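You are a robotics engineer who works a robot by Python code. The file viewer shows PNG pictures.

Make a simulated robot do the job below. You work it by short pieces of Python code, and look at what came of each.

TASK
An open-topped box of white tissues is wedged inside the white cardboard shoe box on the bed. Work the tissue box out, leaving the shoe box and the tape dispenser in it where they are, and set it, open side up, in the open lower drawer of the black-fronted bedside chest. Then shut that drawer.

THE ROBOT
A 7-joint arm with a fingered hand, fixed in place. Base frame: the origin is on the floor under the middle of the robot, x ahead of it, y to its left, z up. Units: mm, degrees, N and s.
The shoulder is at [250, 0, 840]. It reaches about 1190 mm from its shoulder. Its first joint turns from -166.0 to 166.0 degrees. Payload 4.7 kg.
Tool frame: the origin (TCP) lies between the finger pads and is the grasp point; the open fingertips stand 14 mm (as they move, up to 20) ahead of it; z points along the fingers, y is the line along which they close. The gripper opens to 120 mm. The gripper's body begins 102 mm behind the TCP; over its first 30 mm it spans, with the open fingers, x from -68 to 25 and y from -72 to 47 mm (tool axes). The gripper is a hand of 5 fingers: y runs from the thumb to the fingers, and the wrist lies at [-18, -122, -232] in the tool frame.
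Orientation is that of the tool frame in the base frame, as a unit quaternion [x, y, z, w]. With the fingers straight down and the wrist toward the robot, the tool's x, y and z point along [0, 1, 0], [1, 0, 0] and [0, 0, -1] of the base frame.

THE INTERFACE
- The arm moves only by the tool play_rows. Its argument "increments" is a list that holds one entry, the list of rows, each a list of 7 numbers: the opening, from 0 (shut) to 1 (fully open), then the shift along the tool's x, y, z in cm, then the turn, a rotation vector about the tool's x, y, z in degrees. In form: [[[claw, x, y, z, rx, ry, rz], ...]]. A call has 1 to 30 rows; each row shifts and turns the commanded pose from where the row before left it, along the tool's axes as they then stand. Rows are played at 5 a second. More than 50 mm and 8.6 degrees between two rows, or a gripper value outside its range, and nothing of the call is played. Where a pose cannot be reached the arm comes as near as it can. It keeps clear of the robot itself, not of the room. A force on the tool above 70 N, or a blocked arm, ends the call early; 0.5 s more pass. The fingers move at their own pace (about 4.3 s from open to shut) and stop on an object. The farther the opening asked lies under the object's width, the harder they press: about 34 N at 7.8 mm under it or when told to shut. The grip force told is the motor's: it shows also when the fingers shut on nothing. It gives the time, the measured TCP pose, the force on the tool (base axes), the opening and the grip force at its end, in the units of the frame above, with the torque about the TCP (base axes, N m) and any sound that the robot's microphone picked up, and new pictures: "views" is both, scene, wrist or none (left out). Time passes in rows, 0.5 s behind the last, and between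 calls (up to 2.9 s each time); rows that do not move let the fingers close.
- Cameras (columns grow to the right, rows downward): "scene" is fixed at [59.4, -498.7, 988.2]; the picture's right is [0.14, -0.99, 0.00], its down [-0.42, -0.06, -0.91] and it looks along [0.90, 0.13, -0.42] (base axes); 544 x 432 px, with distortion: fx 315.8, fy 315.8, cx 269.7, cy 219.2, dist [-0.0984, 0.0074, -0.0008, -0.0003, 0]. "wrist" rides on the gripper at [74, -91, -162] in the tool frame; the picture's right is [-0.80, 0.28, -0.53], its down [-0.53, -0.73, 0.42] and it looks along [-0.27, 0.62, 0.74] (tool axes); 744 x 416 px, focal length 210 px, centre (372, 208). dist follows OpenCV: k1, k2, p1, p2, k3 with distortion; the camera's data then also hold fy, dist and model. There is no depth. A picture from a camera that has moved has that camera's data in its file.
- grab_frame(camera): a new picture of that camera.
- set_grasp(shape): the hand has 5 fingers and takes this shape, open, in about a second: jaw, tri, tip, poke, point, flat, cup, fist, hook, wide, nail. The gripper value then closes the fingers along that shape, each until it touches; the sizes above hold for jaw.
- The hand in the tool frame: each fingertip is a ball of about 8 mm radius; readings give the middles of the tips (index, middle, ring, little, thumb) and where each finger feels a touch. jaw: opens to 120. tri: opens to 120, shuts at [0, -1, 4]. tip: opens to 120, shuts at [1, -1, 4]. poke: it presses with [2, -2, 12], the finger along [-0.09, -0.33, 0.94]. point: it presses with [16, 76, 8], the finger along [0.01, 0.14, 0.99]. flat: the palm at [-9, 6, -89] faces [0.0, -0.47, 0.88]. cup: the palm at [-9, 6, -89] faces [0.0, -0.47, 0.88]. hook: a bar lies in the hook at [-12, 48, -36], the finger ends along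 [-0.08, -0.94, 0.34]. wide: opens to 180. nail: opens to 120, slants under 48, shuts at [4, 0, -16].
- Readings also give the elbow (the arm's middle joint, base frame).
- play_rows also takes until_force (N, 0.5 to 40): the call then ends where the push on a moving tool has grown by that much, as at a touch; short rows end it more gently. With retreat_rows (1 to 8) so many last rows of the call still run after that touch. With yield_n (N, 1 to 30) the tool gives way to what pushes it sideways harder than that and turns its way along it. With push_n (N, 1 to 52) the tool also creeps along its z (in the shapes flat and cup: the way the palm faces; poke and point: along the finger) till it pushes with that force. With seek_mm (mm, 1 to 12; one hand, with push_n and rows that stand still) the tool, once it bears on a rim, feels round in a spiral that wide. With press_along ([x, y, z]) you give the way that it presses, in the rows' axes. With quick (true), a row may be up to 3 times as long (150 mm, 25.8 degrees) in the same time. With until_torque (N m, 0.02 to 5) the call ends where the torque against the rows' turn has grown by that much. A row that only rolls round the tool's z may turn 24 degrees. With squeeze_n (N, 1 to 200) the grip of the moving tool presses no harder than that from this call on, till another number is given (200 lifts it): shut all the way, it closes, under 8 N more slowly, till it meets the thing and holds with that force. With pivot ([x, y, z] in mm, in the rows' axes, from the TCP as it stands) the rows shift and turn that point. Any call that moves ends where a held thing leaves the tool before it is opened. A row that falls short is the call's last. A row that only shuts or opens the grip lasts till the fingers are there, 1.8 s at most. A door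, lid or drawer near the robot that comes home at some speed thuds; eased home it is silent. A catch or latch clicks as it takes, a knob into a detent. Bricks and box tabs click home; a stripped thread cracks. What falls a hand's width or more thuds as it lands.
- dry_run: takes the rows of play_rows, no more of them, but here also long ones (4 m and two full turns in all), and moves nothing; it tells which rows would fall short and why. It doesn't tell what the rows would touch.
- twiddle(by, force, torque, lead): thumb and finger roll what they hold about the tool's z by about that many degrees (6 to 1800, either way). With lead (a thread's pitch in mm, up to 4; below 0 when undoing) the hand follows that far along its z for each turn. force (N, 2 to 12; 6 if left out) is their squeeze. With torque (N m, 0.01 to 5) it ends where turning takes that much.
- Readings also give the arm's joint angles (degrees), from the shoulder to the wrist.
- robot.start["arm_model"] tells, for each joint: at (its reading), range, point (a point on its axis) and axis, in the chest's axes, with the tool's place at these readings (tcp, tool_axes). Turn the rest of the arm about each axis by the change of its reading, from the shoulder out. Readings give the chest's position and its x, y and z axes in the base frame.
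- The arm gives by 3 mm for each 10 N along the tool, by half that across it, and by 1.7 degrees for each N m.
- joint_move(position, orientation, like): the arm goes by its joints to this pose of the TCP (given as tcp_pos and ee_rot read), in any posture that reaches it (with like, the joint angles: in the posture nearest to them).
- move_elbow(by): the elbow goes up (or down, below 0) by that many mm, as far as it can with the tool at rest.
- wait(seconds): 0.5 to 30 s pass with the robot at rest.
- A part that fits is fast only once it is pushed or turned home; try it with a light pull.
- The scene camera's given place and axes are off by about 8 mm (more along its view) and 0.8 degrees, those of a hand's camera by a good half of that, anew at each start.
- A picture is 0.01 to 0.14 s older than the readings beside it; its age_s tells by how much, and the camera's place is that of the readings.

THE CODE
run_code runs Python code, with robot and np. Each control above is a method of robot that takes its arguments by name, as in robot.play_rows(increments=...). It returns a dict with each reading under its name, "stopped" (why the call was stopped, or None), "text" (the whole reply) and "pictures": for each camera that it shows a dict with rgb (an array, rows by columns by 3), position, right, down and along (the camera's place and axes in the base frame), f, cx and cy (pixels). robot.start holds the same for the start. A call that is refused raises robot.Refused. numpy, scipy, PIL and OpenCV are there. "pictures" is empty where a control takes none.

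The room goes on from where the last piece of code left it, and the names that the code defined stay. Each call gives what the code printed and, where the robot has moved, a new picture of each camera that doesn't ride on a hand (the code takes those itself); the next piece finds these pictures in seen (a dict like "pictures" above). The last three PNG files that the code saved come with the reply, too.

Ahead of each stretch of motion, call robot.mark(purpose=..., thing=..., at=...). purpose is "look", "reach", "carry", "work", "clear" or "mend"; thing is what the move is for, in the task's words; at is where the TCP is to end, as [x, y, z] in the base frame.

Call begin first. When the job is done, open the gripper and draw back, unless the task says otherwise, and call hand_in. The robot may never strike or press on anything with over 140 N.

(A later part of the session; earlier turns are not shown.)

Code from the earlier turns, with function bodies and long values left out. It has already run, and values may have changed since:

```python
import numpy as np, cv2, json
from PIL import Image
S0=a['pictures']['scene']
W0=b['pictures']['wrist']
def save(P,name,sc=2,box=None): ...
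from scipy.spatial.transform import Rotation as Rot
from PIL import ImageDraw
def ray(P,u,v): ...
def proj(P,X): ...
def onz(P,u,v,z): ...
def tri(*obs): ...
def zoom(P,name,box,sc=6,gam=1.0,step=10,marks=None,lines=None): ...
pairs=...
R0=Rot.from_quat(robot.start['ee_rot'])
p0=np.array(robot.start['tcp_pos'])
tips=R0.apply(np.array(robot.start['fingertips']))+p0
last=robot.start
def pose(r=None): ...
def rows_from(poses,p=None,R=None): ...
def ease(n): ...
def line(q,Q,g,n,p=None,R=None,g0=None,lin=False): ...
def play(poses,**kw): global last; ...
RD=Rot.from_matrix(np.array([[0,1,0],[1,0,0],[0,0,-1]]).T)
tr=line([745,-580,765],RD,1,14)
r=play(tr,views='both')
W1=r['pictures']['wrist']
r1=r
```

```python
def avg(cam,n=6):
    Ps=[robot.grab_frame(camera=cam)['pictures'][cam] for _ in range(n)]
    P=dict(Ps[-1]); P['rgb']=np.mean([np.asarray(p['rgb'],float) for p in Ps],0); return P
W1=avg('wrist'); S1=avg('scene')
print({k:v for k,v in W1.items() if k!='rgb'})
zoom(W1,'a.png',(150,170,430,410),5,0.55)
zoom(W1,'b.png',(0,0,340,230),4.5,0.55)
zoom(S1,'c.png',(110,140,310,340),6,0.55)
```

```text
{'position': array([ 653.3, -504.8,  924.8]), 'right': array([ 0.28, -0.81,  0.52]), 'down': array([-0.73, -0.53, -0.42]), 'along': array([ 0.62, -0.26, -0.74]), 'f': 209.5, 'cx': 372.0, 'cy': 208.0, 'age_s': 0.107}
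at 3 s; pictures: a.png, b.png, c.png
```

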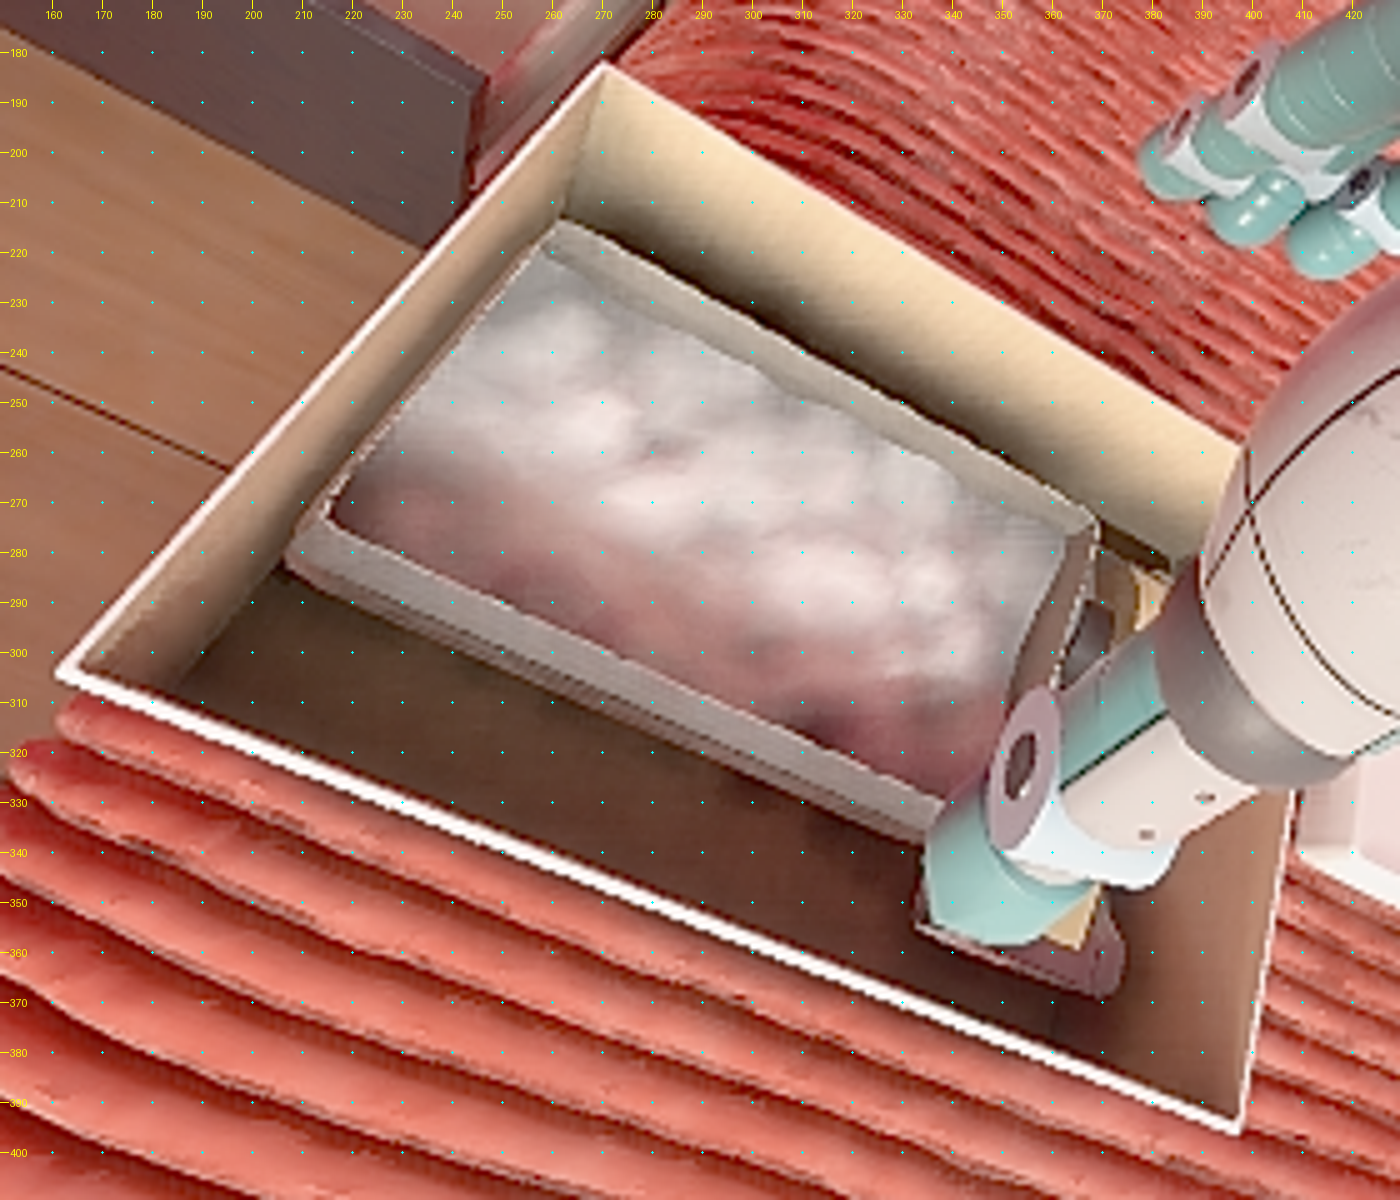

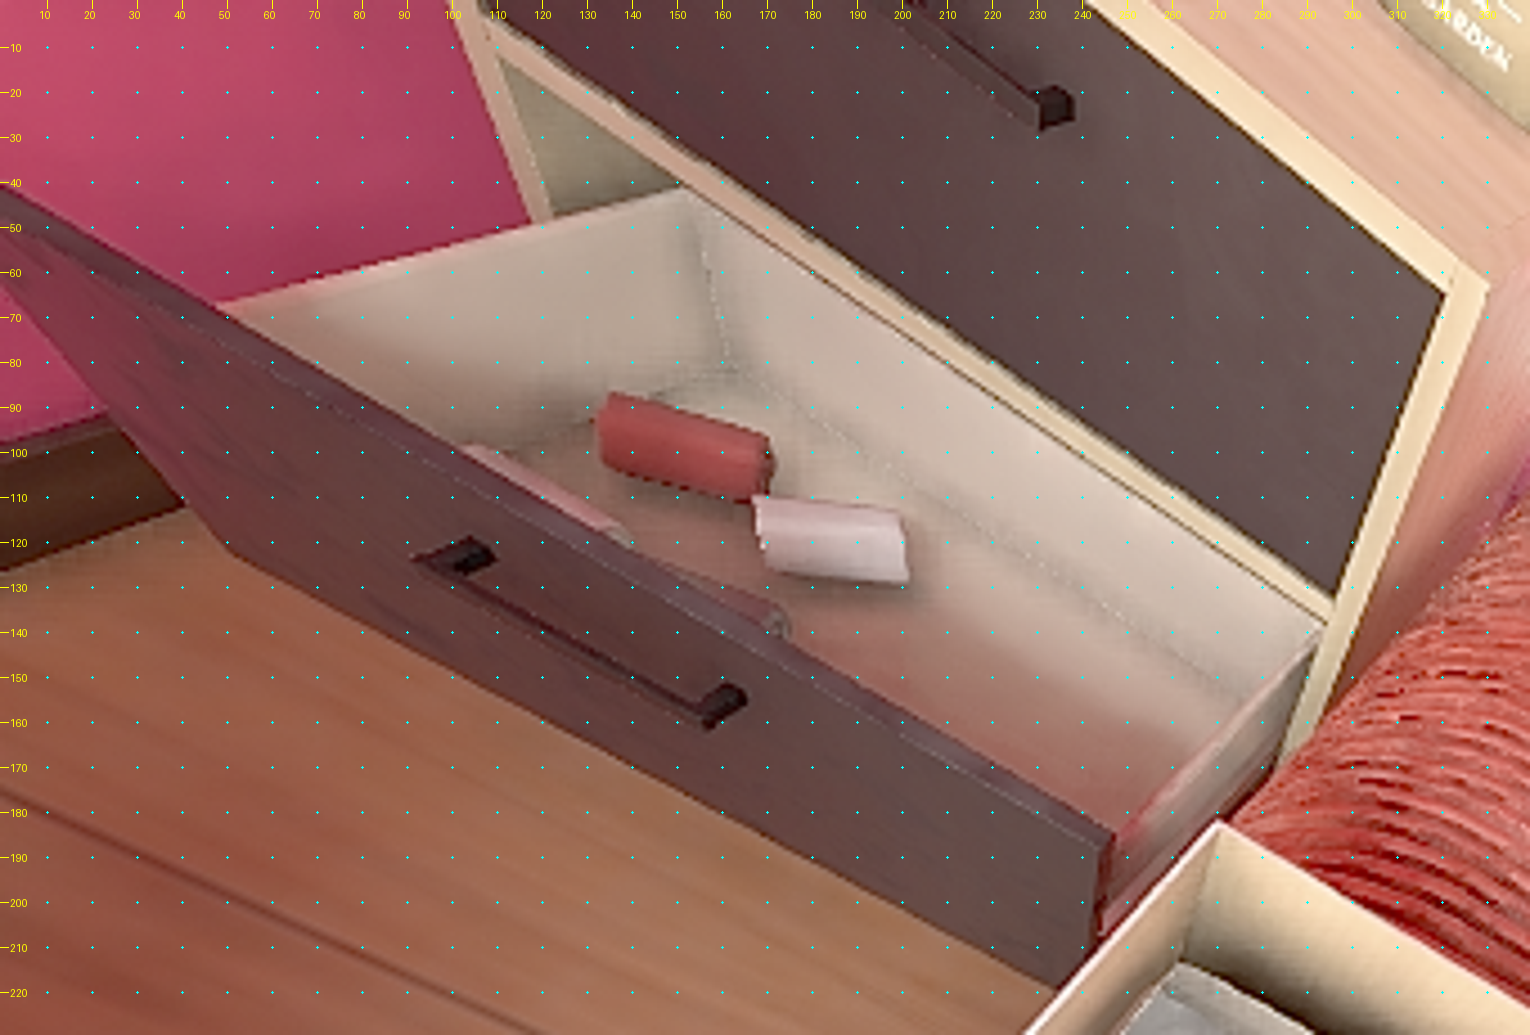

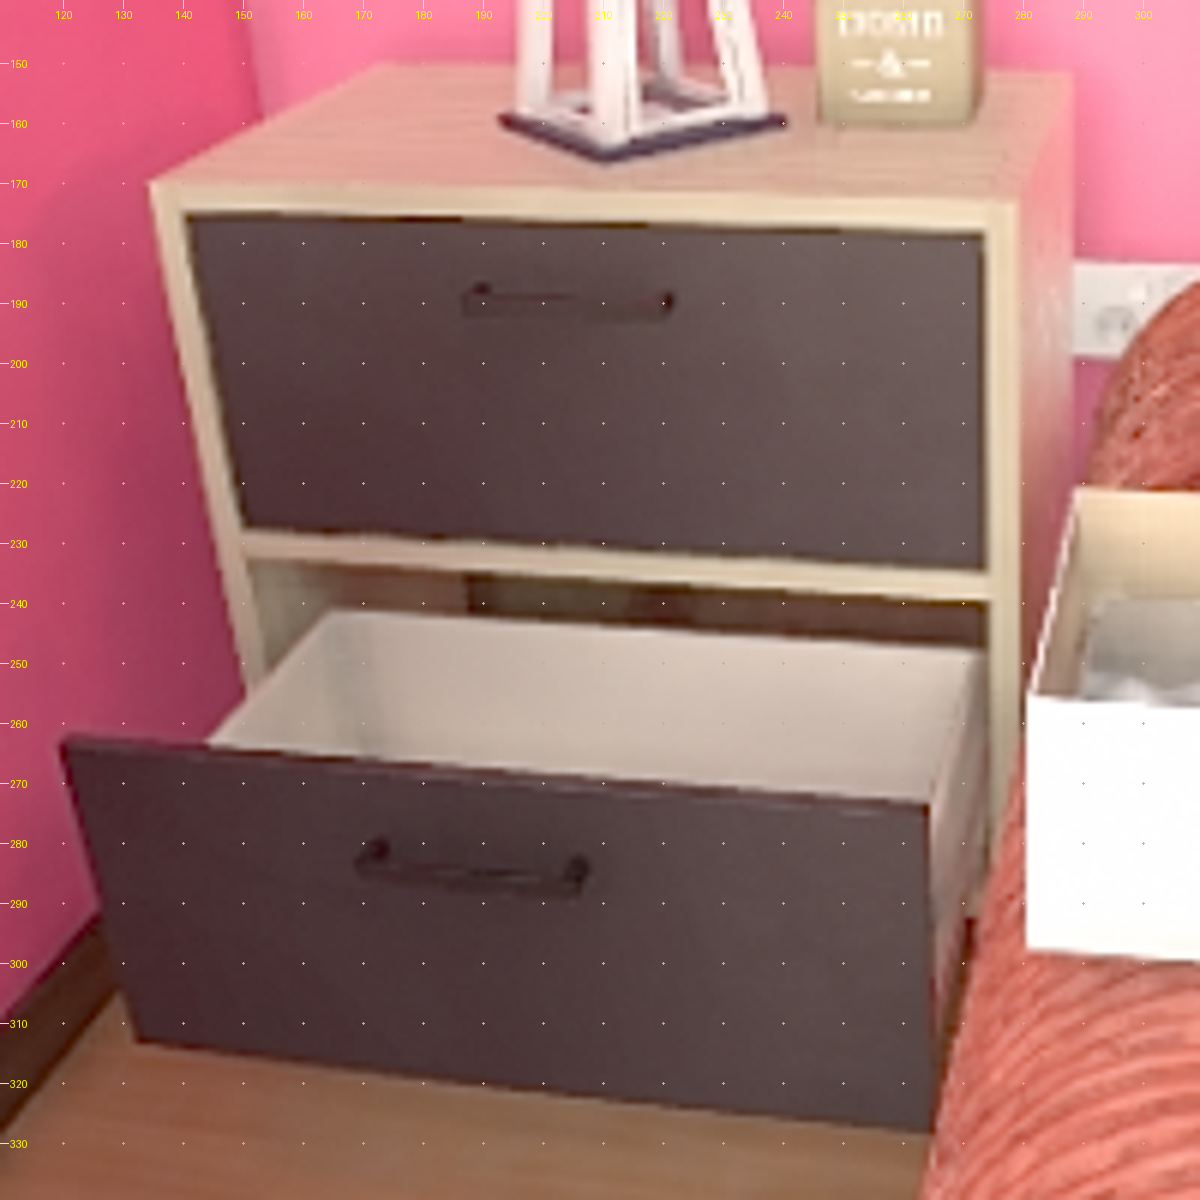

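```python
def top(P,name,z,xr,yr,sc=4,gam=0.6,step=20,lines=None):
    xs=np.arange(xr[1],xr[0],-1/sc); ys=np.arange(yr[1],yr[0],-1/sc)
    Y,X=np.meshgrid(ys,xs); pts=np.c_[X.ravel(),Y.ravel(),np.full(X.size,z)]
    uv=proj(P,pts).astype('float32').reshape(*X.shape,2)
    a=(255*(np.asarray(P['rgb'],float)/255)**gam).astype('float32')
    im=Image.fromarray(cv2.remap(a,uv[...,0],uv[...,1],cv2.INTER_CUBIC).clip(0,255).astype('uint8')); d=ImageDraw.Draw(im)
    T=lambda x,y:((yr[1]-y)*sc,(xr[1]-x)*sc)
    for x in range((xr[0]//step+1)*step,xr[1],step):
        d.text((2,T(x,0)[1]-5),str(x),fill=(255,255,0))
        for y in range((yr[0]//step+1)*step,yr[1],step):
            u,v=T(x,y); d.ellipse([u-1,v-1,u+1,v+1],fill=(0,255,255))
    for y in range((yr[0]//step+1)*step,yr[1],step): d.text((T(0,y)[0]-10,2),str(y),fill=(255,255,0))
    if lines:
        for L in lines: d.line([T(*p[:2]) for p in L],fill=(0,255,0))
    im.save(name)
top(W1,'a.png',575,(620,880),(-790,-410),3.7)
zoom(W1,'b.png',(195,200,285,310),11,0.6)
R1=Rot.from_quat(r1['ee_rot']); p1=np.array(r1['tcp_pos'])
tips1=R1.apply(np.array(r1['fingertips']))+p1
zoom(S1,'c.png',(280,130,420,280),8,0.8,marks=proj(S1,tips1))
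for k,s,w in [('NL',(280.5,255.3),(160.3,304.5)),('NR',(423.3,264),(397.7,396.5)),('FL',(288.7,221),(270.3,181.5)),('tFL',(292.5,239),(261.5,213)),('tFR',(373.5,243.7),(369.5,273.5))]:
    print(k,tri((S1,*s),(W1,*w)))
```

```text
NL (array([ 652.8, -439.4,  622.7]), [2.4, 2.4])
NR (array([ 651.6, -742.3,  626.6]), [0.3, 0.3])
FL (array([ 841.2, -439.9,  618.4]), [1.6, 1.6])
tFL (array([ 804.4, -454.2,  583.4]), [1.4, 1.4])
tFR (array([ 801.6, -665.6,  587.3]), [0.7, 0.7])
at 3 s; pictures: a.png, b.png, c.png
```

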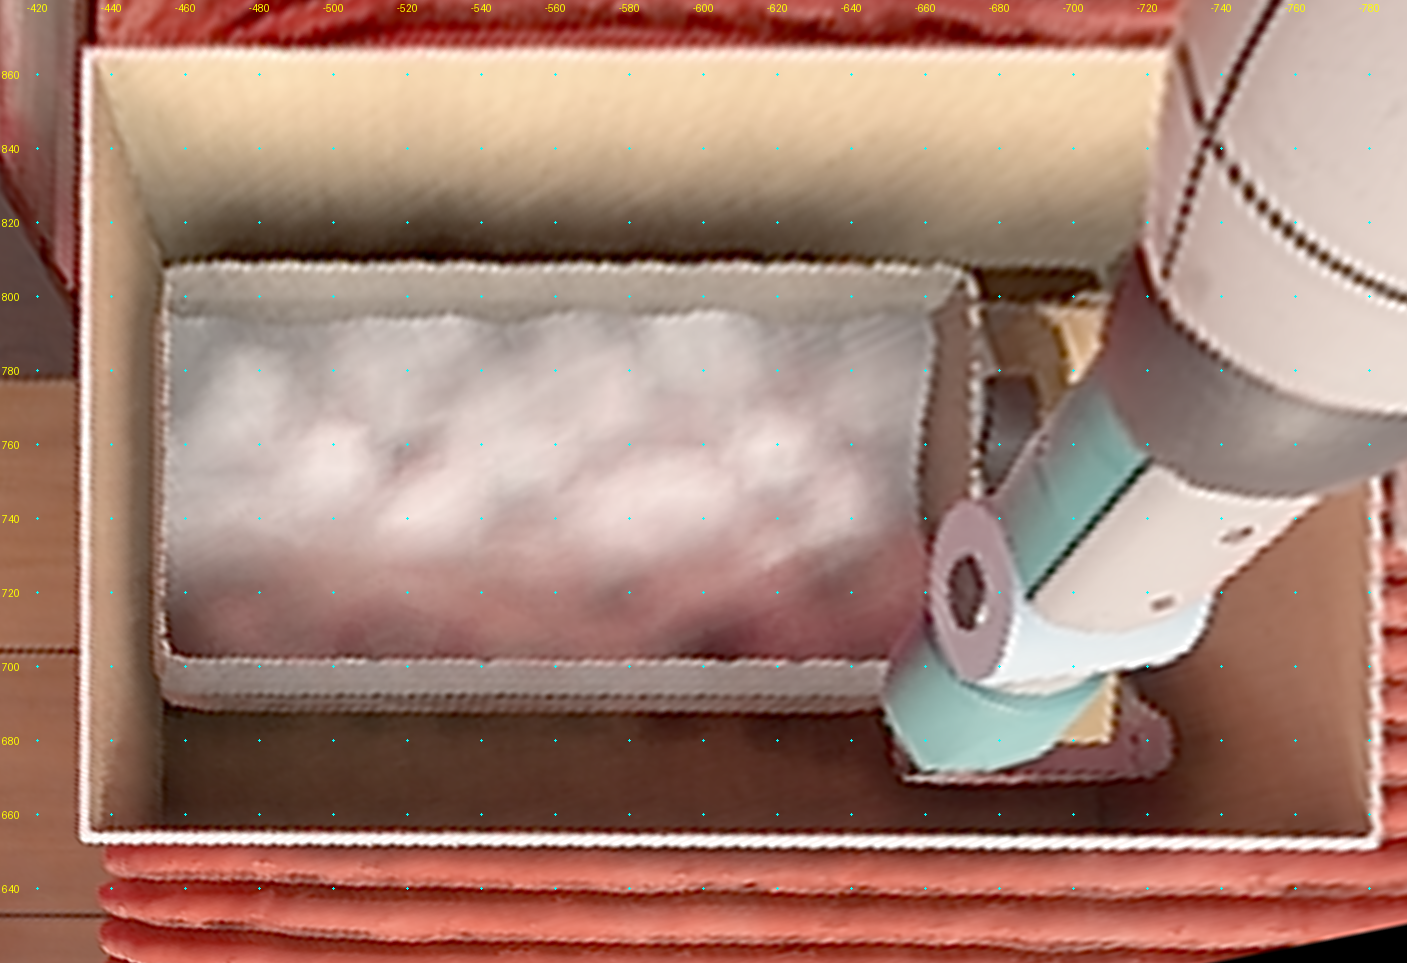

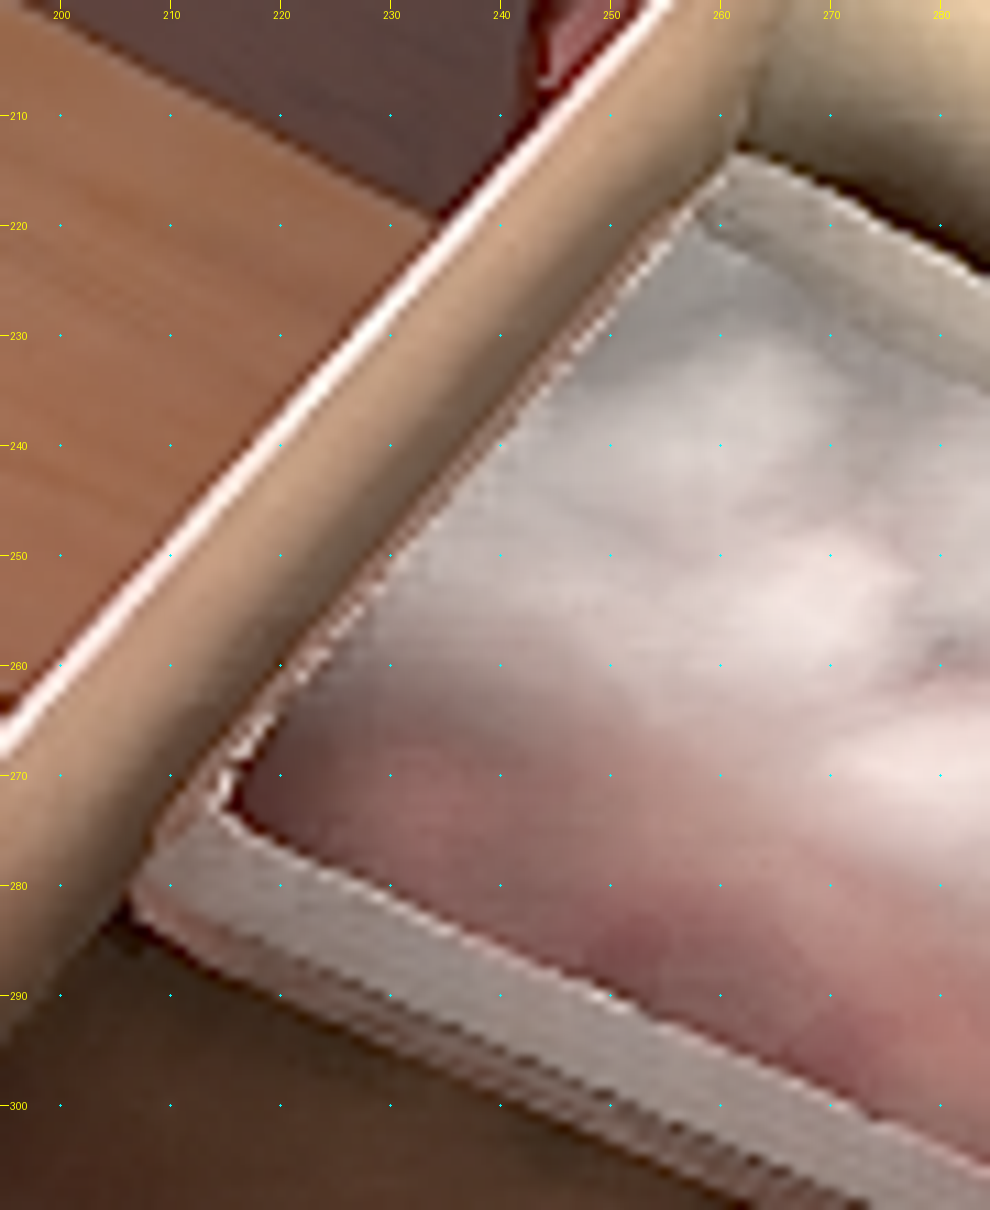

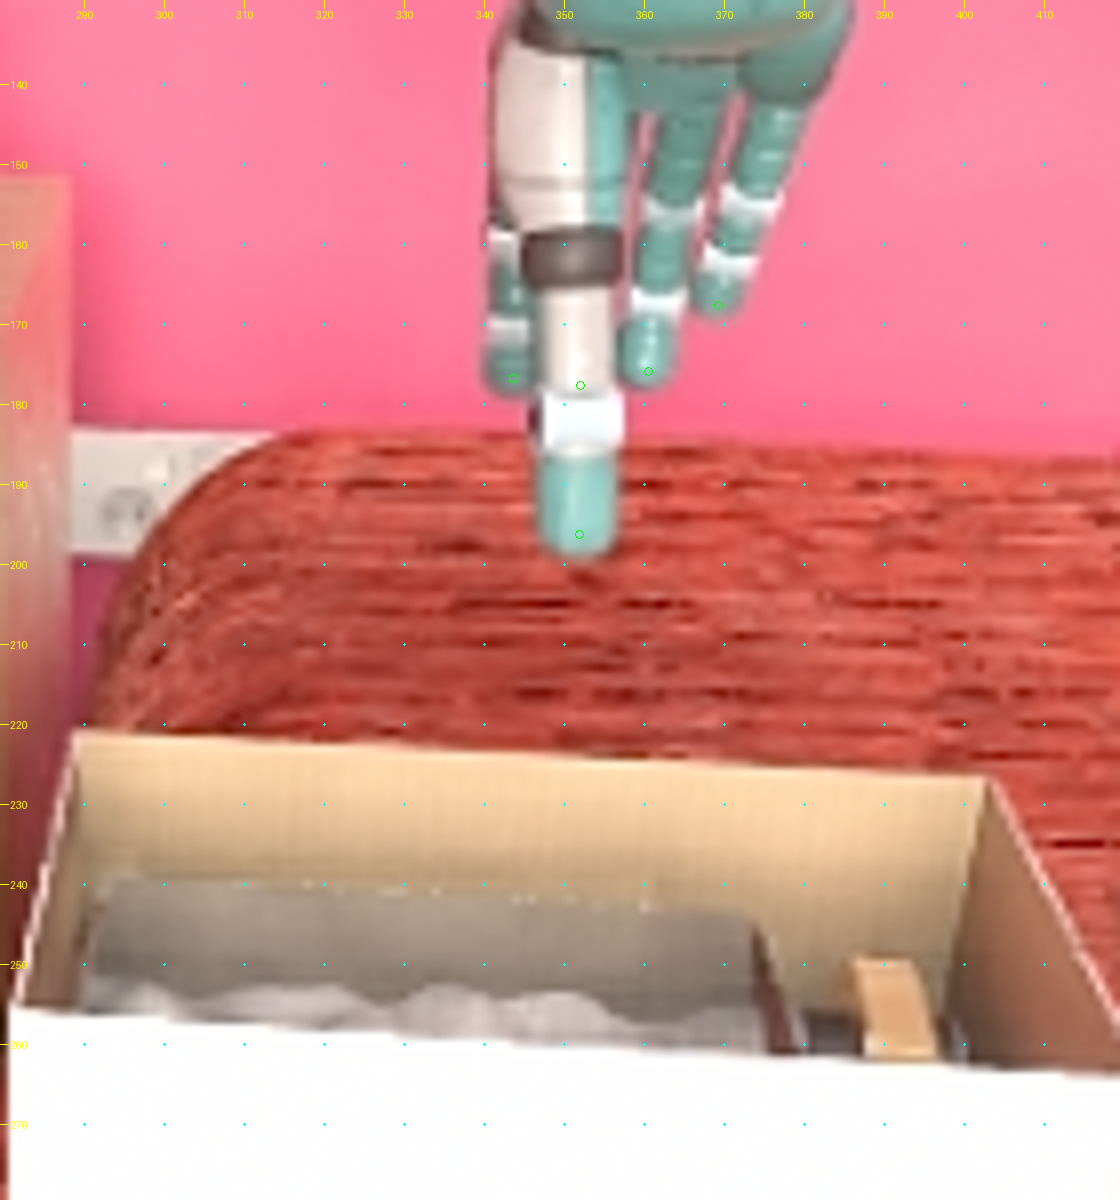

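```python
from scipy.optimize import least_squares
def adj(P,v):
    Q=dict(P); A=np.array([P['right'],P['down'],P['along']]).T
    Q['position']=np.array(P['position'])+A@v[:3]
    B=A@Rot.from_rotvec(np.radians(v[3:6])).as_matrix()
    Q['right'],Q['down'],Q['along']=B.T; return Q
par=dict(sx=651,sy=-439,sw=188,sl=303,sz0=510,sz1=624,sa=0,
 tx=752,ty=-561,tw=104,tl=213,tz=585,ta=0,
 cx=1197,cy=-72,ca=0,cw=596,cz=647,cd=364,dw=556,uz1=626,uz0=382,dx=945,dz1=354,dz0=116,
 bx=1290,bw=530,bz1=260,bz0=125, potx=1380,poty1=-204,poty2=-315,lx=1279,ly=-75,lx2=1371,ly2=-183)
def rz(a): return Rot.from_euler('z',a,degrees=True).as_matrix()
def model(m):
    X={}
    s=lambda a,b,z: np.array([m['sx'],m['sy'],0])+rz(m['sa'])@np.array([a*m['sw'],-b*m['sl'],z])
    X.update(NL=s(0,0,m['sz1']),NR=s(0,1,m['sz1']),FL=s(1,0,m['sz1']),FR=s(1,1,m['sz1']),NLb=s(0,0,m['sz0']),NRb=s(0,1,m['sz0']))
    t=lambda a,b: np.array([m['tx'],m['ty'],m['tz']])+rz(m['ta'])@np.array([a*m['tw']/2,b*m['tl']/2,0])
    X.update(tFL=t(1,1),tFR=t(1,-1),tNL=t(-1,1),tNR=t(-1,-1))
    c=lambda x,y,z: np.array([m['cx'],m['cy'],0])+rz(m['ca'])@np.array([x-m['cx'],y,z])
    for n,sg in (('L',1),('R',-1)):
        X['ch_T'+n]=c(m['cx'],sg*m['cw']/2,m['cz']); X['ch_back'+n]=c(m['cx']+m['cd'],sg*m['cw']/2,m['cz'])
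        X['up_T'+n]=c(m['cx'],sg*m['dw']/2,m['uz1']); X['up_B'+n]=c(m['cx'],sg*m['dw']/2,m['uz0'])
        X['dr_T'+n]=c(m['dx'],sg*m['dw']/2,m['dz1']); X['dr_B'+n]=c(m['dx'],sg*m['dw']/2,m['dz0'])
        X['bk_T'+n]=c(m['bx'],sg*m['bw']/2,m['bz1']); X['bk_B'+n]=c(m['bx'],sg*m['bw']/2,m['bz0'])
    X['lan']=np.array([m['lx'],m['ly'],m['cz']]); X['lan2']=np.array([m['lx2'],m['ly2'],m['cz']])
    return X
obs=[('S','NL',280.5,255.3),('S','NR',423.3,264),('S','FL',288.7,220.7),('S','FR',403.3,226.5),('S','NLb',280.7,297.3),('S','NRb',413.3,306.7),
('W0','NLb',396.3,255),('W0','NRb',488,311.5),('W1','NL',160.3,304.5),('W1','NR',397.7,396.5),('W1','FL',270.3,181.5),
('S','tFL',292.5,239),('S','tFR',373.5,243.4),('W1','tFL',261.5,212.7),('W1','tFR',370,272.7),('W1','tNL',213.5,273.3),
('S','ch_TR',279,173),('S','ch_TL',134.3,170),('S','ch_backR',288,151.5),('S','ch_backL',172.5,150),('S','up_TR',273.5,178.3),('S','up_TL',140.3,175.3),('S','up_BR',274,234.5),('S','up_BL',149.9,227.3),
('S','dr_TL',119.3,263.7),('S','dr_TR',264.3,275.5),('S','dr_BL',131.7,313),('S','dr_BR',265,328.5),('S','bk_TL',166.5,241.3),('S','bk_TR',271.5,248),('S','lan',210.5,166.7),('S','lan2',241,160.5),
('W0','dr_TL',207,69),('W0','dr_TR',366.5,180.5),('W0','dr_BL',210.8,129.5),('W0','dr_BR',341,209.5),('W0','up_TR',432.5,87.5),('W0','up_BR',389.5,137.5),('W0','up_BL',264.5,38),('W0','ch_TR',442,86),('W0','ch_backR',448.5,54.5),('W0','bk_TL',275,64.7),('W0','bk_TR',376,142),('W0','bk_BL',271,94),('W0','lan',375,14.5),('W0','lan2',408,31.5),
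('W1','dr_TR',243.5,188),('W1','dr_BL',51,122),('W1','up_TR',320.5,65),('W1','up_BR',296,132.5),('W1','ch_TR',330.5,63.5),('W1','bk_TL',153,42.5),('W1','bk_BL',162,82),('W1','ch_backR',373.5,31.5),('W1','up_BL',106.5,2)]
tipobs=[(tips[0],201.3,235.5),(tips[1],211.4,236.5),(tips[2],220.7,235.2),(tips[3],229,225.6),(tips[4],176.3,275),(tips1[0],343.3,175.7),(tips1[2],360.2,174.7),(tips1[3],368.8,166),(tips1[4],351.7,195.2)]
cams={'S':S1,'W0':W0,'W1':W1}
def fit():
    keys=list(par)
    def unpack(v):
        m=dict(zip(keys,v[12:])); C={k:adj(P,v[:6] if k=='S' else v[6:12]) for k,P in cams.items()}; return m,C
    def res(v):
        m,C=unpack(v); X=model(m); e=[]
        for c,k,u,w in obs: e+=list((proj(C[c],X[k])[0]-[u,w])/0.6)
        for X_,u,w in tipobs: e+=list((proj(C['S'],X_)[0]-[u,w])/1.0)
        e+=list(v[:3]/7)+list(v[3:6]/0.6)+list(v[6:9]/4)+list(v[9:12]/0.4)
        e+=list((v[12:]-np.array([par[k] for k in keys]))/200)
        return np.array(e)
    s=least_squares(res,np.r_[np.zeros(12),[par[k] for k in keys]],loss='soft_l1')
    m,C=unpack(s.x); sd=np.sqrt(np.diag(np.linalg.inv(s.jac.T@s.jac)))
    print(s.x[:12],sd[:12]); print({k:(round(m[k],1),round(e,1)) for k,e in zip(keys,sd[12:])})
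    X=model(m); print([(c,k,(proj(C[c],X[k])[0]-[u,w]).round(1)) for c,k,u,w in obs if np.linalg.norm(proj(C[c],X[k])[0]-[u,w])>1])
    return s.x[:6],s.x[6:12],m,C
vs,vw,m,C=fit()
print(proj(C['W1'],tips1))
top(C['W1'],'a.png',m['bz0']+20,(900,1350),(-400,260),2.1)
zoom(C['W1'],'b.png',(320,140,500,370),5,0.7,marks=proj(C['W1'],tips1))
top(C['W1'],'c.png',m['tz'],(620,880),(-790,-410),3.7)
```

```text
[ 6.19  5.39 -6.51  0.31 -0.62  0.6  -0.81 -5.24  0.54  0.23 -0.29  0.01] [2.26 2.29 2.56 0.19 0.18 0.11 1.35 2.21 2.67 0.15 0.12 0.14]
{'sx': (np.float64(656.7), np.float64(3.0)), 'sy': (np.float64(-435.3), np.float64(1.2)), 'sw': (np.float64(190.1), np.float64(1.6)), 'sl': (np.float64(310.2), np.float64(1.5)), 'sz0': (np.float64(499.9), np.float64(2.1)), 'sz1': (np.float64(616.6), np.float64(2.1)), 'sa': (np.float64(-0.0), np.float64(0.2)), 'tx': (np.float64(759.9), np.float64(3.3)), 'ty': (np.float64(-558.0), np.float64(1.3)), 'tw': (np.float64(105.4), np.float64(1.5)), 'tl': (np.float64(217.1), np.float64(1.8)), 'tz': (np.float64(577.3), np.float64(2.5)), 'ta': (np.float64(0.4), np.float64(0.4)), 'cx': (np.float64(1204.4), np.float64(3.8)), 'cy': (np.float64(-63.1), np.float64(2.3)), 'ca': (np.float64(0.1), np.float64(0.2)), 'cw': (np.float64(601.2), np.float64(2.5)), 'cz': (np.float64(645.9), np.float64(2.7)), 'cd': (np.float64(374.5), np.float64(5.1)), 'dw': (np.float64(557.4), np.float64(2.0)), 'uz1': (np.float64(624.7), np.float64(2.5)), 'uz0': (np.float64(381.7), np.float64(3.1)), 'dx': (np.float64(947.8), np.float64(3.9)), 'dz1': (np.float64(353.1), np.float64(2.9)), 'dz0': (np.float64(111.2), np.float64(3.5)), 'bx': (np.float64(1279.5), np.float64(4.8)), 'bw': (np.float64(513.7), np.float64(4.0)), 'bz1': (np.float64(272.4), np.float64(4.1)), 'bz0': (np.float64(126.1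), np.float64(5.4)), 'potx': (np.float64(1380.0), np.float64(200.0)), 'poty1': (np.float64(-204.0), np.float64(200.0)), 'poty2': (np.float64(-315.0), np.float64(200.0)), 'lx': (np.float64(1265.8), np.float64(7.2)), 'ly': (np.float64(-71.8), np.float64(2.9)), 'lx2': (np.float64(1384.1), np.float64(8.2)), 'ly2': (np.float64(-174.9), np.float64(3.0))}
[('S', 'bk_TL', array([-1., -0.])), ('W0', 'dr_TR', array([1.4, 0.4])), ('W0', 'dr_BR', array([-1.2,  0.4])), ('W0', 'bk_TL', array([1. , 0.1])), ('W1', 'dr_TR', array([1. , 0.5]))]
[[384.96 203.22]
 [398.22 213.14]
 [414.09 219.52]
 [439.31 221.57]
 [347.73 341.55]]
at 3 s; pictures: a.png, b.png, c.png
```

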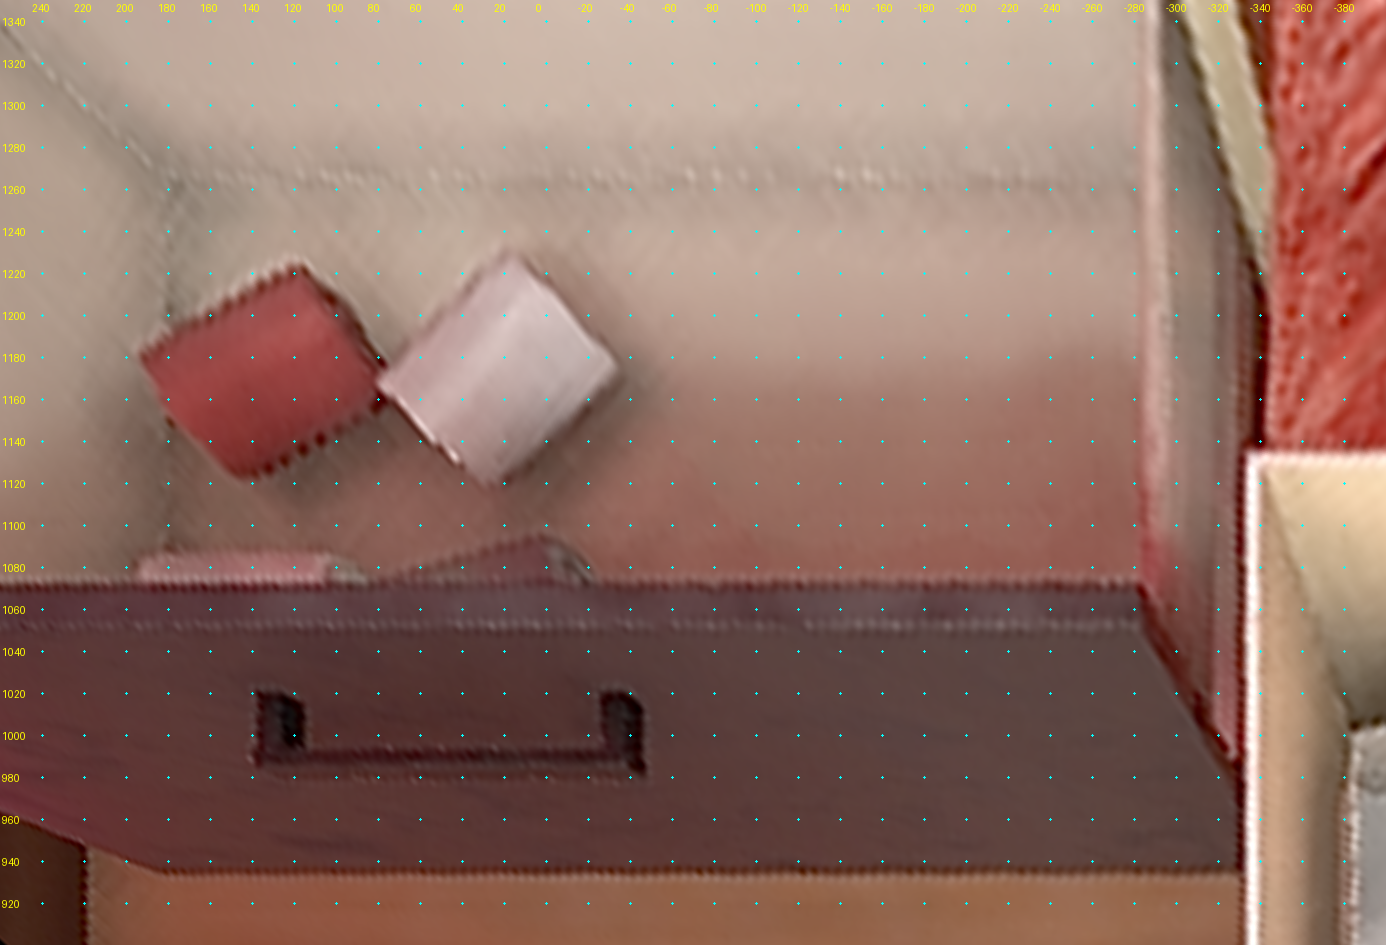

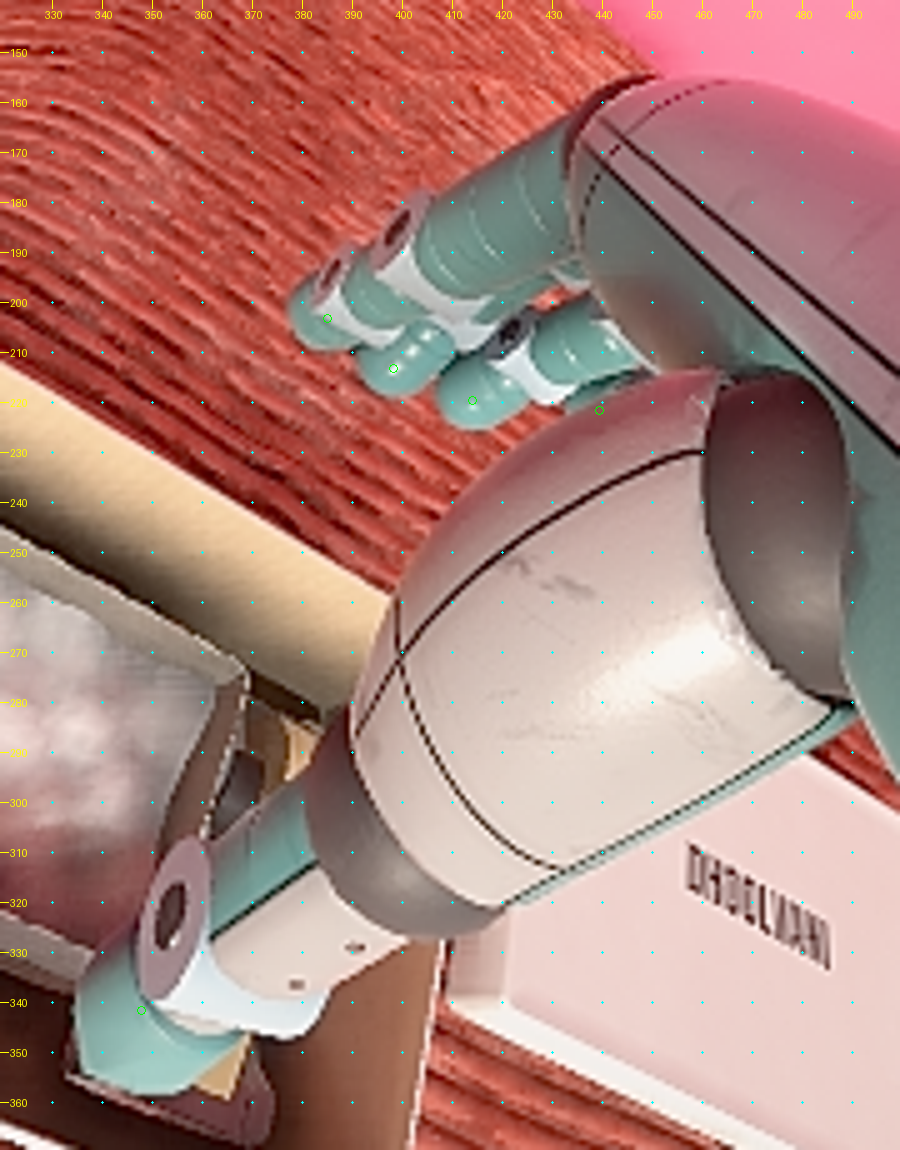

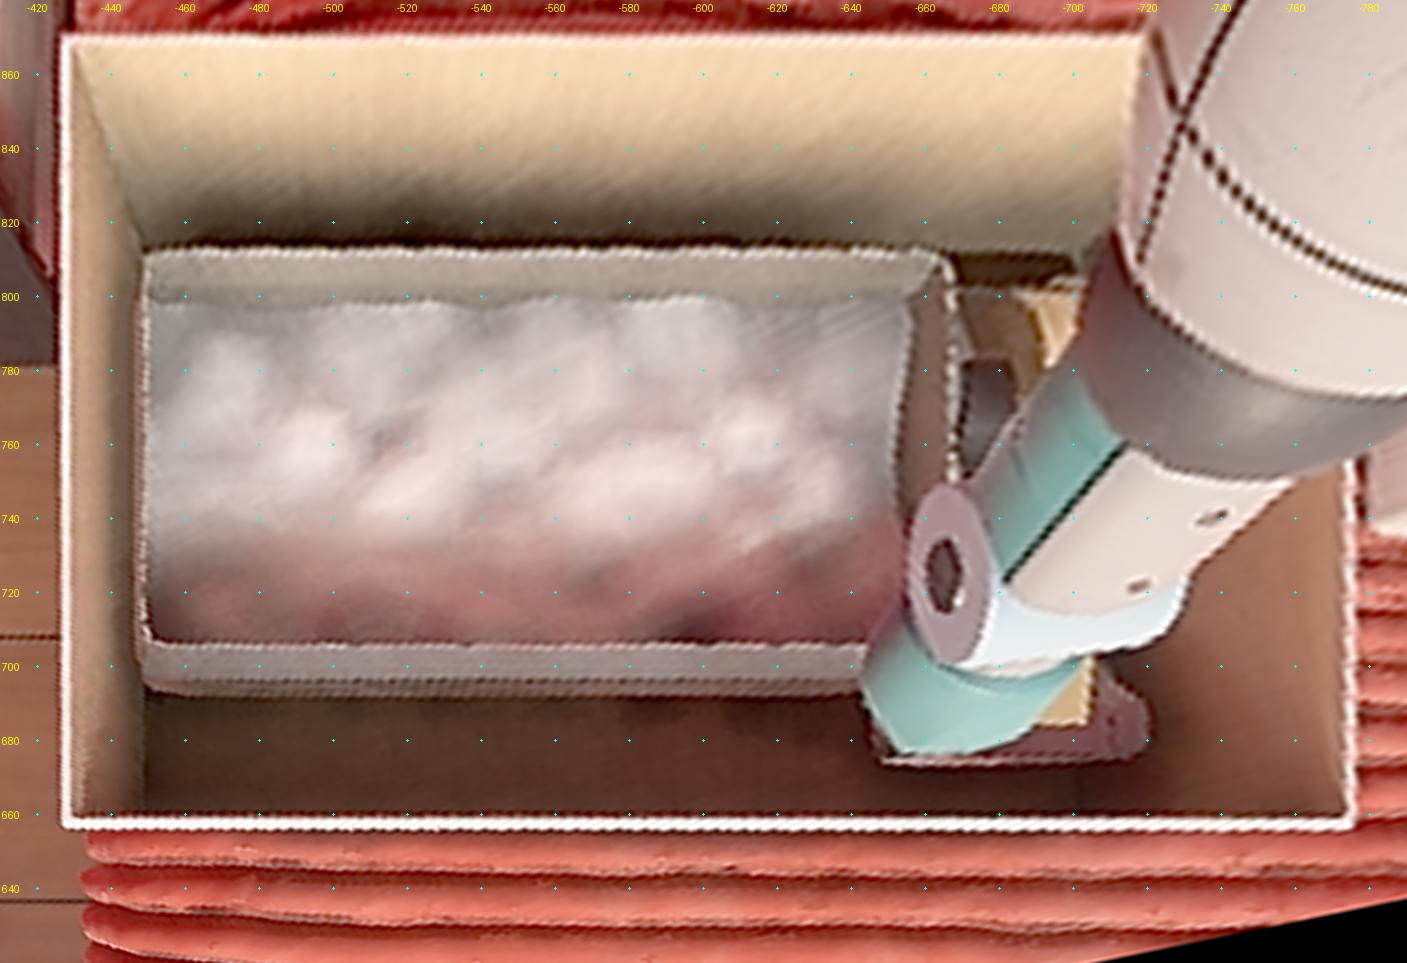

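```python
def intool(P,r):
    p,R=pose(r); Q=dict(P); Q['position']=R.inv().apply(P['position']-p)
    for k in ('right','down','along'): Q[k]=R.inv().apply(P[k])
    return Q
Wt=intool(C['W1'],r1); S0t=intool(C['S'],robot.start); S1t=intool(C['S'],r1)
print(Wt['position'])
def onx(P,u,v,x):
    o,d=ray(P,u,v); return (o+d*(x-o[0])/d[0]).round(1)
for n,uv in (('PIP',(399.5,184.5)),('DIP',(386,194)),('thIP',(353.5,322.5))):
    print(n,[onx(Wt,*uv,x) for x in (10,14,18,22,26)])
def ony(P,u,v,y):
    o,d=ray(P,u,v); return (o+d*(y-o[1])/d[1]).round(1)
for n,uv in (('PIP',(194.5,218)),('DIP',(199,230)),('PIPdisc',(199.5,216.5))): print(n,[ony(S0t,*uv,y) for y in (65,75,85)])
print('thIP',[ony(S0t,175,259,y) for y in (-60,-70)])
for tgt in ([1100,-172,181],[1110,-172,181]):
    tr=[([760,-552,555],RD,1),([760,-552,720],RD,1),([1080,-172,680],RD,1),([1090,-172,400],RD,1),(tgt,RD,1)]
    d=robot.dry_run(increments=[rows_from(tr)]); print(d)
zoom(S0,'a.png',(60,60,250,290),5,0.7)
zoom(S1,'b.png',(290,20,420,205),6,0.7)
```

```text
[  77.92  -87.98 -162.07]
PIP [array([ 10. ,  77. , -23.3]), array([ 14. ,  67.3, -31.4]), array([ 18. ,  57.6, -39.6]), array([ 22. ,  47.9, -47.8]), array([ 26. ,  38.2, -56. ])]
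DIP [array([10. , 81. ,  3.6]), array([14. , 71. , -6.1]), array([ 18. ,  61.1, -15.9]), array([ 22. ,  51.1, -25.7]), array([ 26. ,  41.2, -35.4])]
thIP [array([ 10. , -60. , -17.6]), array([ 14. , -61.6, -26.1]), array([ 18. , -63.3, -34.6]), array([ 22. , -64.9, -43.1]), array([ 26. , -66.6, -51.6])]
PIP [array([ 15.6,  65. , -35.9]), array([ 20. ,  75. , -31.1]), array([ 24.4,  85. , -26.4])]
DIP [array([  9.4,  65. , -10.2]), array([13.6, 75. , -5. ]), array([17.9, 85. ,  0.3])]
PIPdisc [array([  5. ,  65. , -39.6]), array([  9.2,  75. , -35. ]), array([ 13.3,  85. , -30.3])]
thIP [array([  3.4, -60. , -20.7]), array([ -2. , -70. , -27.3])]
{'stopped': None, 'text': 'every row is in reach\nfingertips at the last pose, as now bent (base frame): [[1168.0, -166.0, 177.0], [1168.0, -186.0, 176.0], [1169.0, -206.0, 181.0], [1167.0, -224.0, 203.0], [1031.0, -173.0, 178.0]]', 'every row is in reach': '', 'fingertips at the last pose, as now bent (base frame)': [[1168.0, -166.0, 177.0], [1168.0, -186.0, 176.0], [1169.0, -206.0, 181.0], [1167.0, -224.0, 203.0], [1031.0, -173.0, 178.0]], 'pictures': {}}
{'stopped': None, 'text': 'every row is in reach\nfingertips at the last pose, as now bent (base frame): [[1178.0, -166.0, 177.0], [1178.0, -186.0, 176.0], [1179.0, -206.0, 181.0], [1177.0, -224.0, 203.0], [1041.0, -173.0, 178.0]]', 'every row is in reach': '', 'fingertips at the last pose, as now bent (base frame)': [[1178.0, -166.0, 177.0], [1178.0, -186.0, 176.0], [1179.0, -206.0, 181.0], [1177.0, -224.0, 203.0], [1041.0, -173.0, 178.0]], 'pictures': {}}
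at 3 s; pictures: scene, a.png, b.png
```

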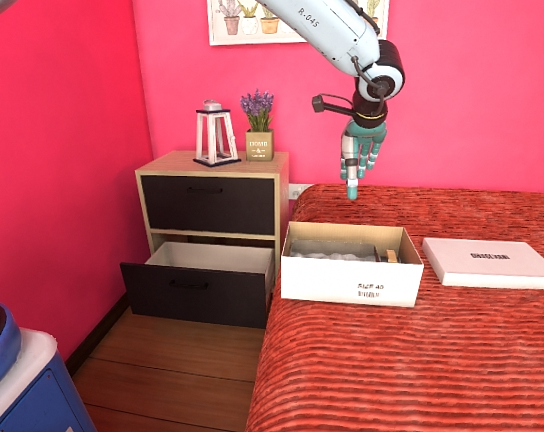

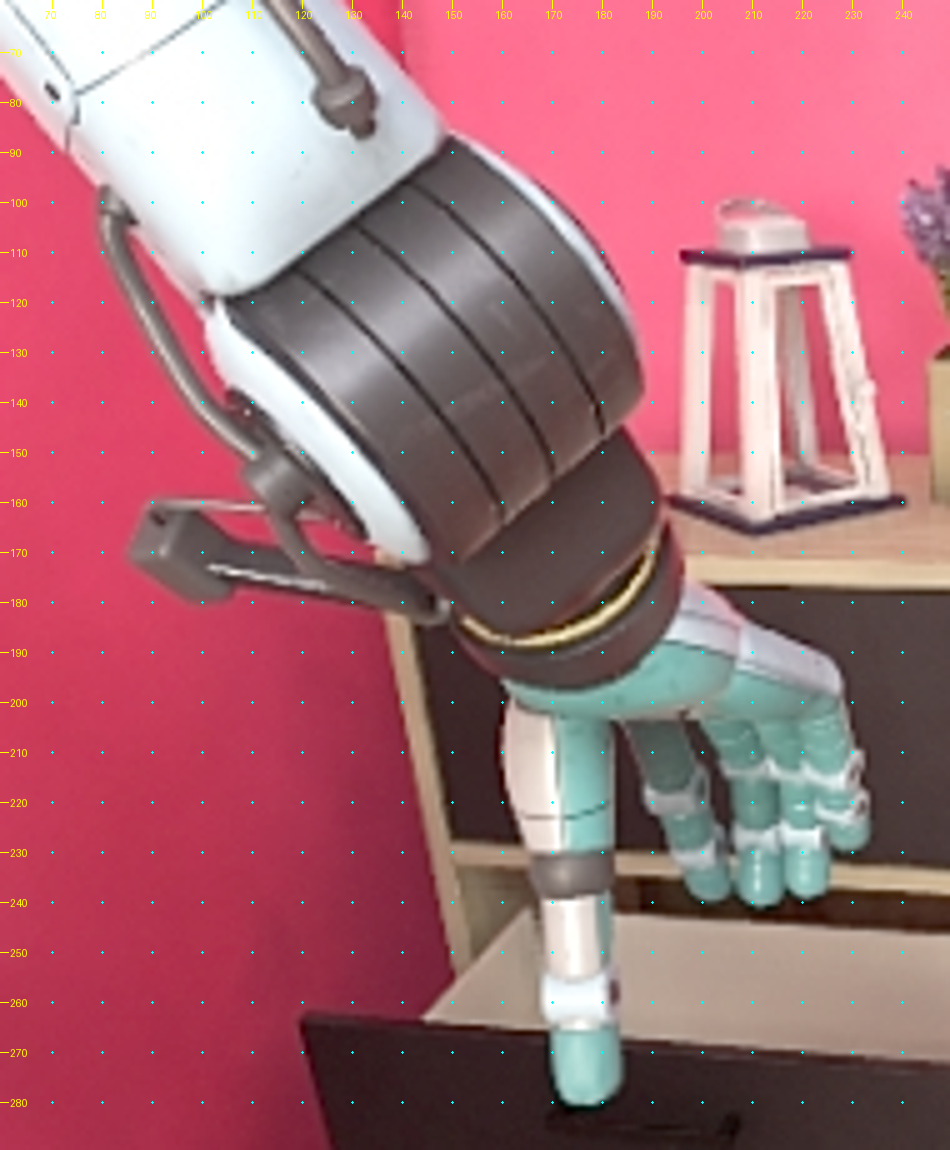

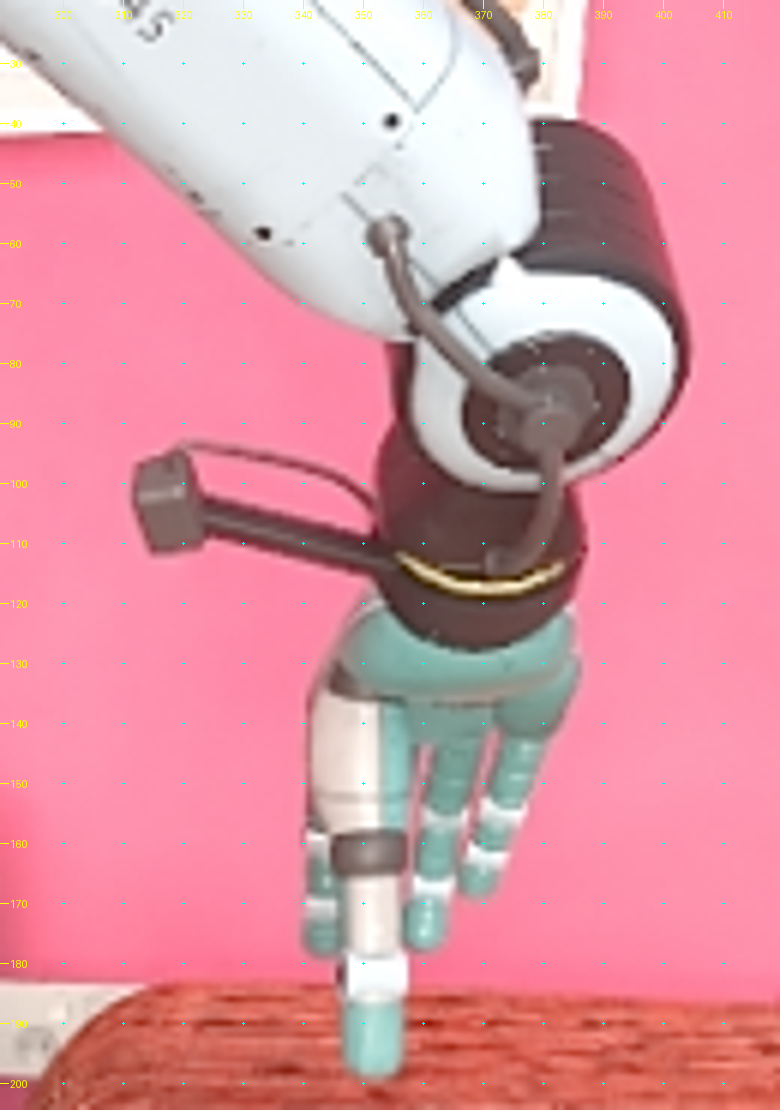

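```python
robot.mark(purpose='reach',thing='tissue box',at=[757.5,-555,558])
r=play(line([757.5,-555,640],RD,1,9),views='none'); r2=r
W2=avg('wrist'); S2=avg('scene')
W2c=adj(W2,vw); S2c=adj(S2,vs)
X=model(m)
def L(P,names): return [proj(P,np.linspace(X[a],X[b],8)) for a,b in zip(names,names[1:]+names[:1])]
def tipsb(r):
    p,R=pose(r); return R.apply(np.array(r['fingertips']))+p
zoom(W2,'a.png',(100,100,460,416),4,0.6,marks=proj(W2c,[X[k] for k in ('NL','NR','FL','FR','tFL','tFR','tNL','tNR')]))
zoom(S2,'b.png',(270,170,430,320),7,0.8,marks=proj(S2c,tipsb(r)))
```

```text
clock: 5.5
tcp_pos: [757.3, -556.0, 640.4]
ee_rot: [0.707, 0.707, 0.0, 0.001]
ft_force: [-0.1, 0.7, -0.7]
ft_torque: [-0.01, -0.04, 0.01]
finger_gap: 119.8
gripper_force: 0.0
shape: jaw
fingertips: [[7.3, 68.3, 4.1], [-13.0, 68.0, 5.0], [-32.9, 69.3, 0.1], [-51.0, 67.4, -22.0], [0.2, -69.0, 2.9]]
joint angles: [56.1, 29.4, 29.4, 75.2, 55.6, 37.2, -99.2]
elbow: [445.6, -289.7, 1143.6]
joints allow a turn about the tool's z of: [50.0, -120.0]
chest position: [250.7, -0.4, 839.3]
chest axes: [[1.0, 0.0, -0.0001], [0.0, 1.0, 0.0002], [0.0001, -0.0002, 1.0]]
at 5 s; pictures: scene, a.png, b.png
```

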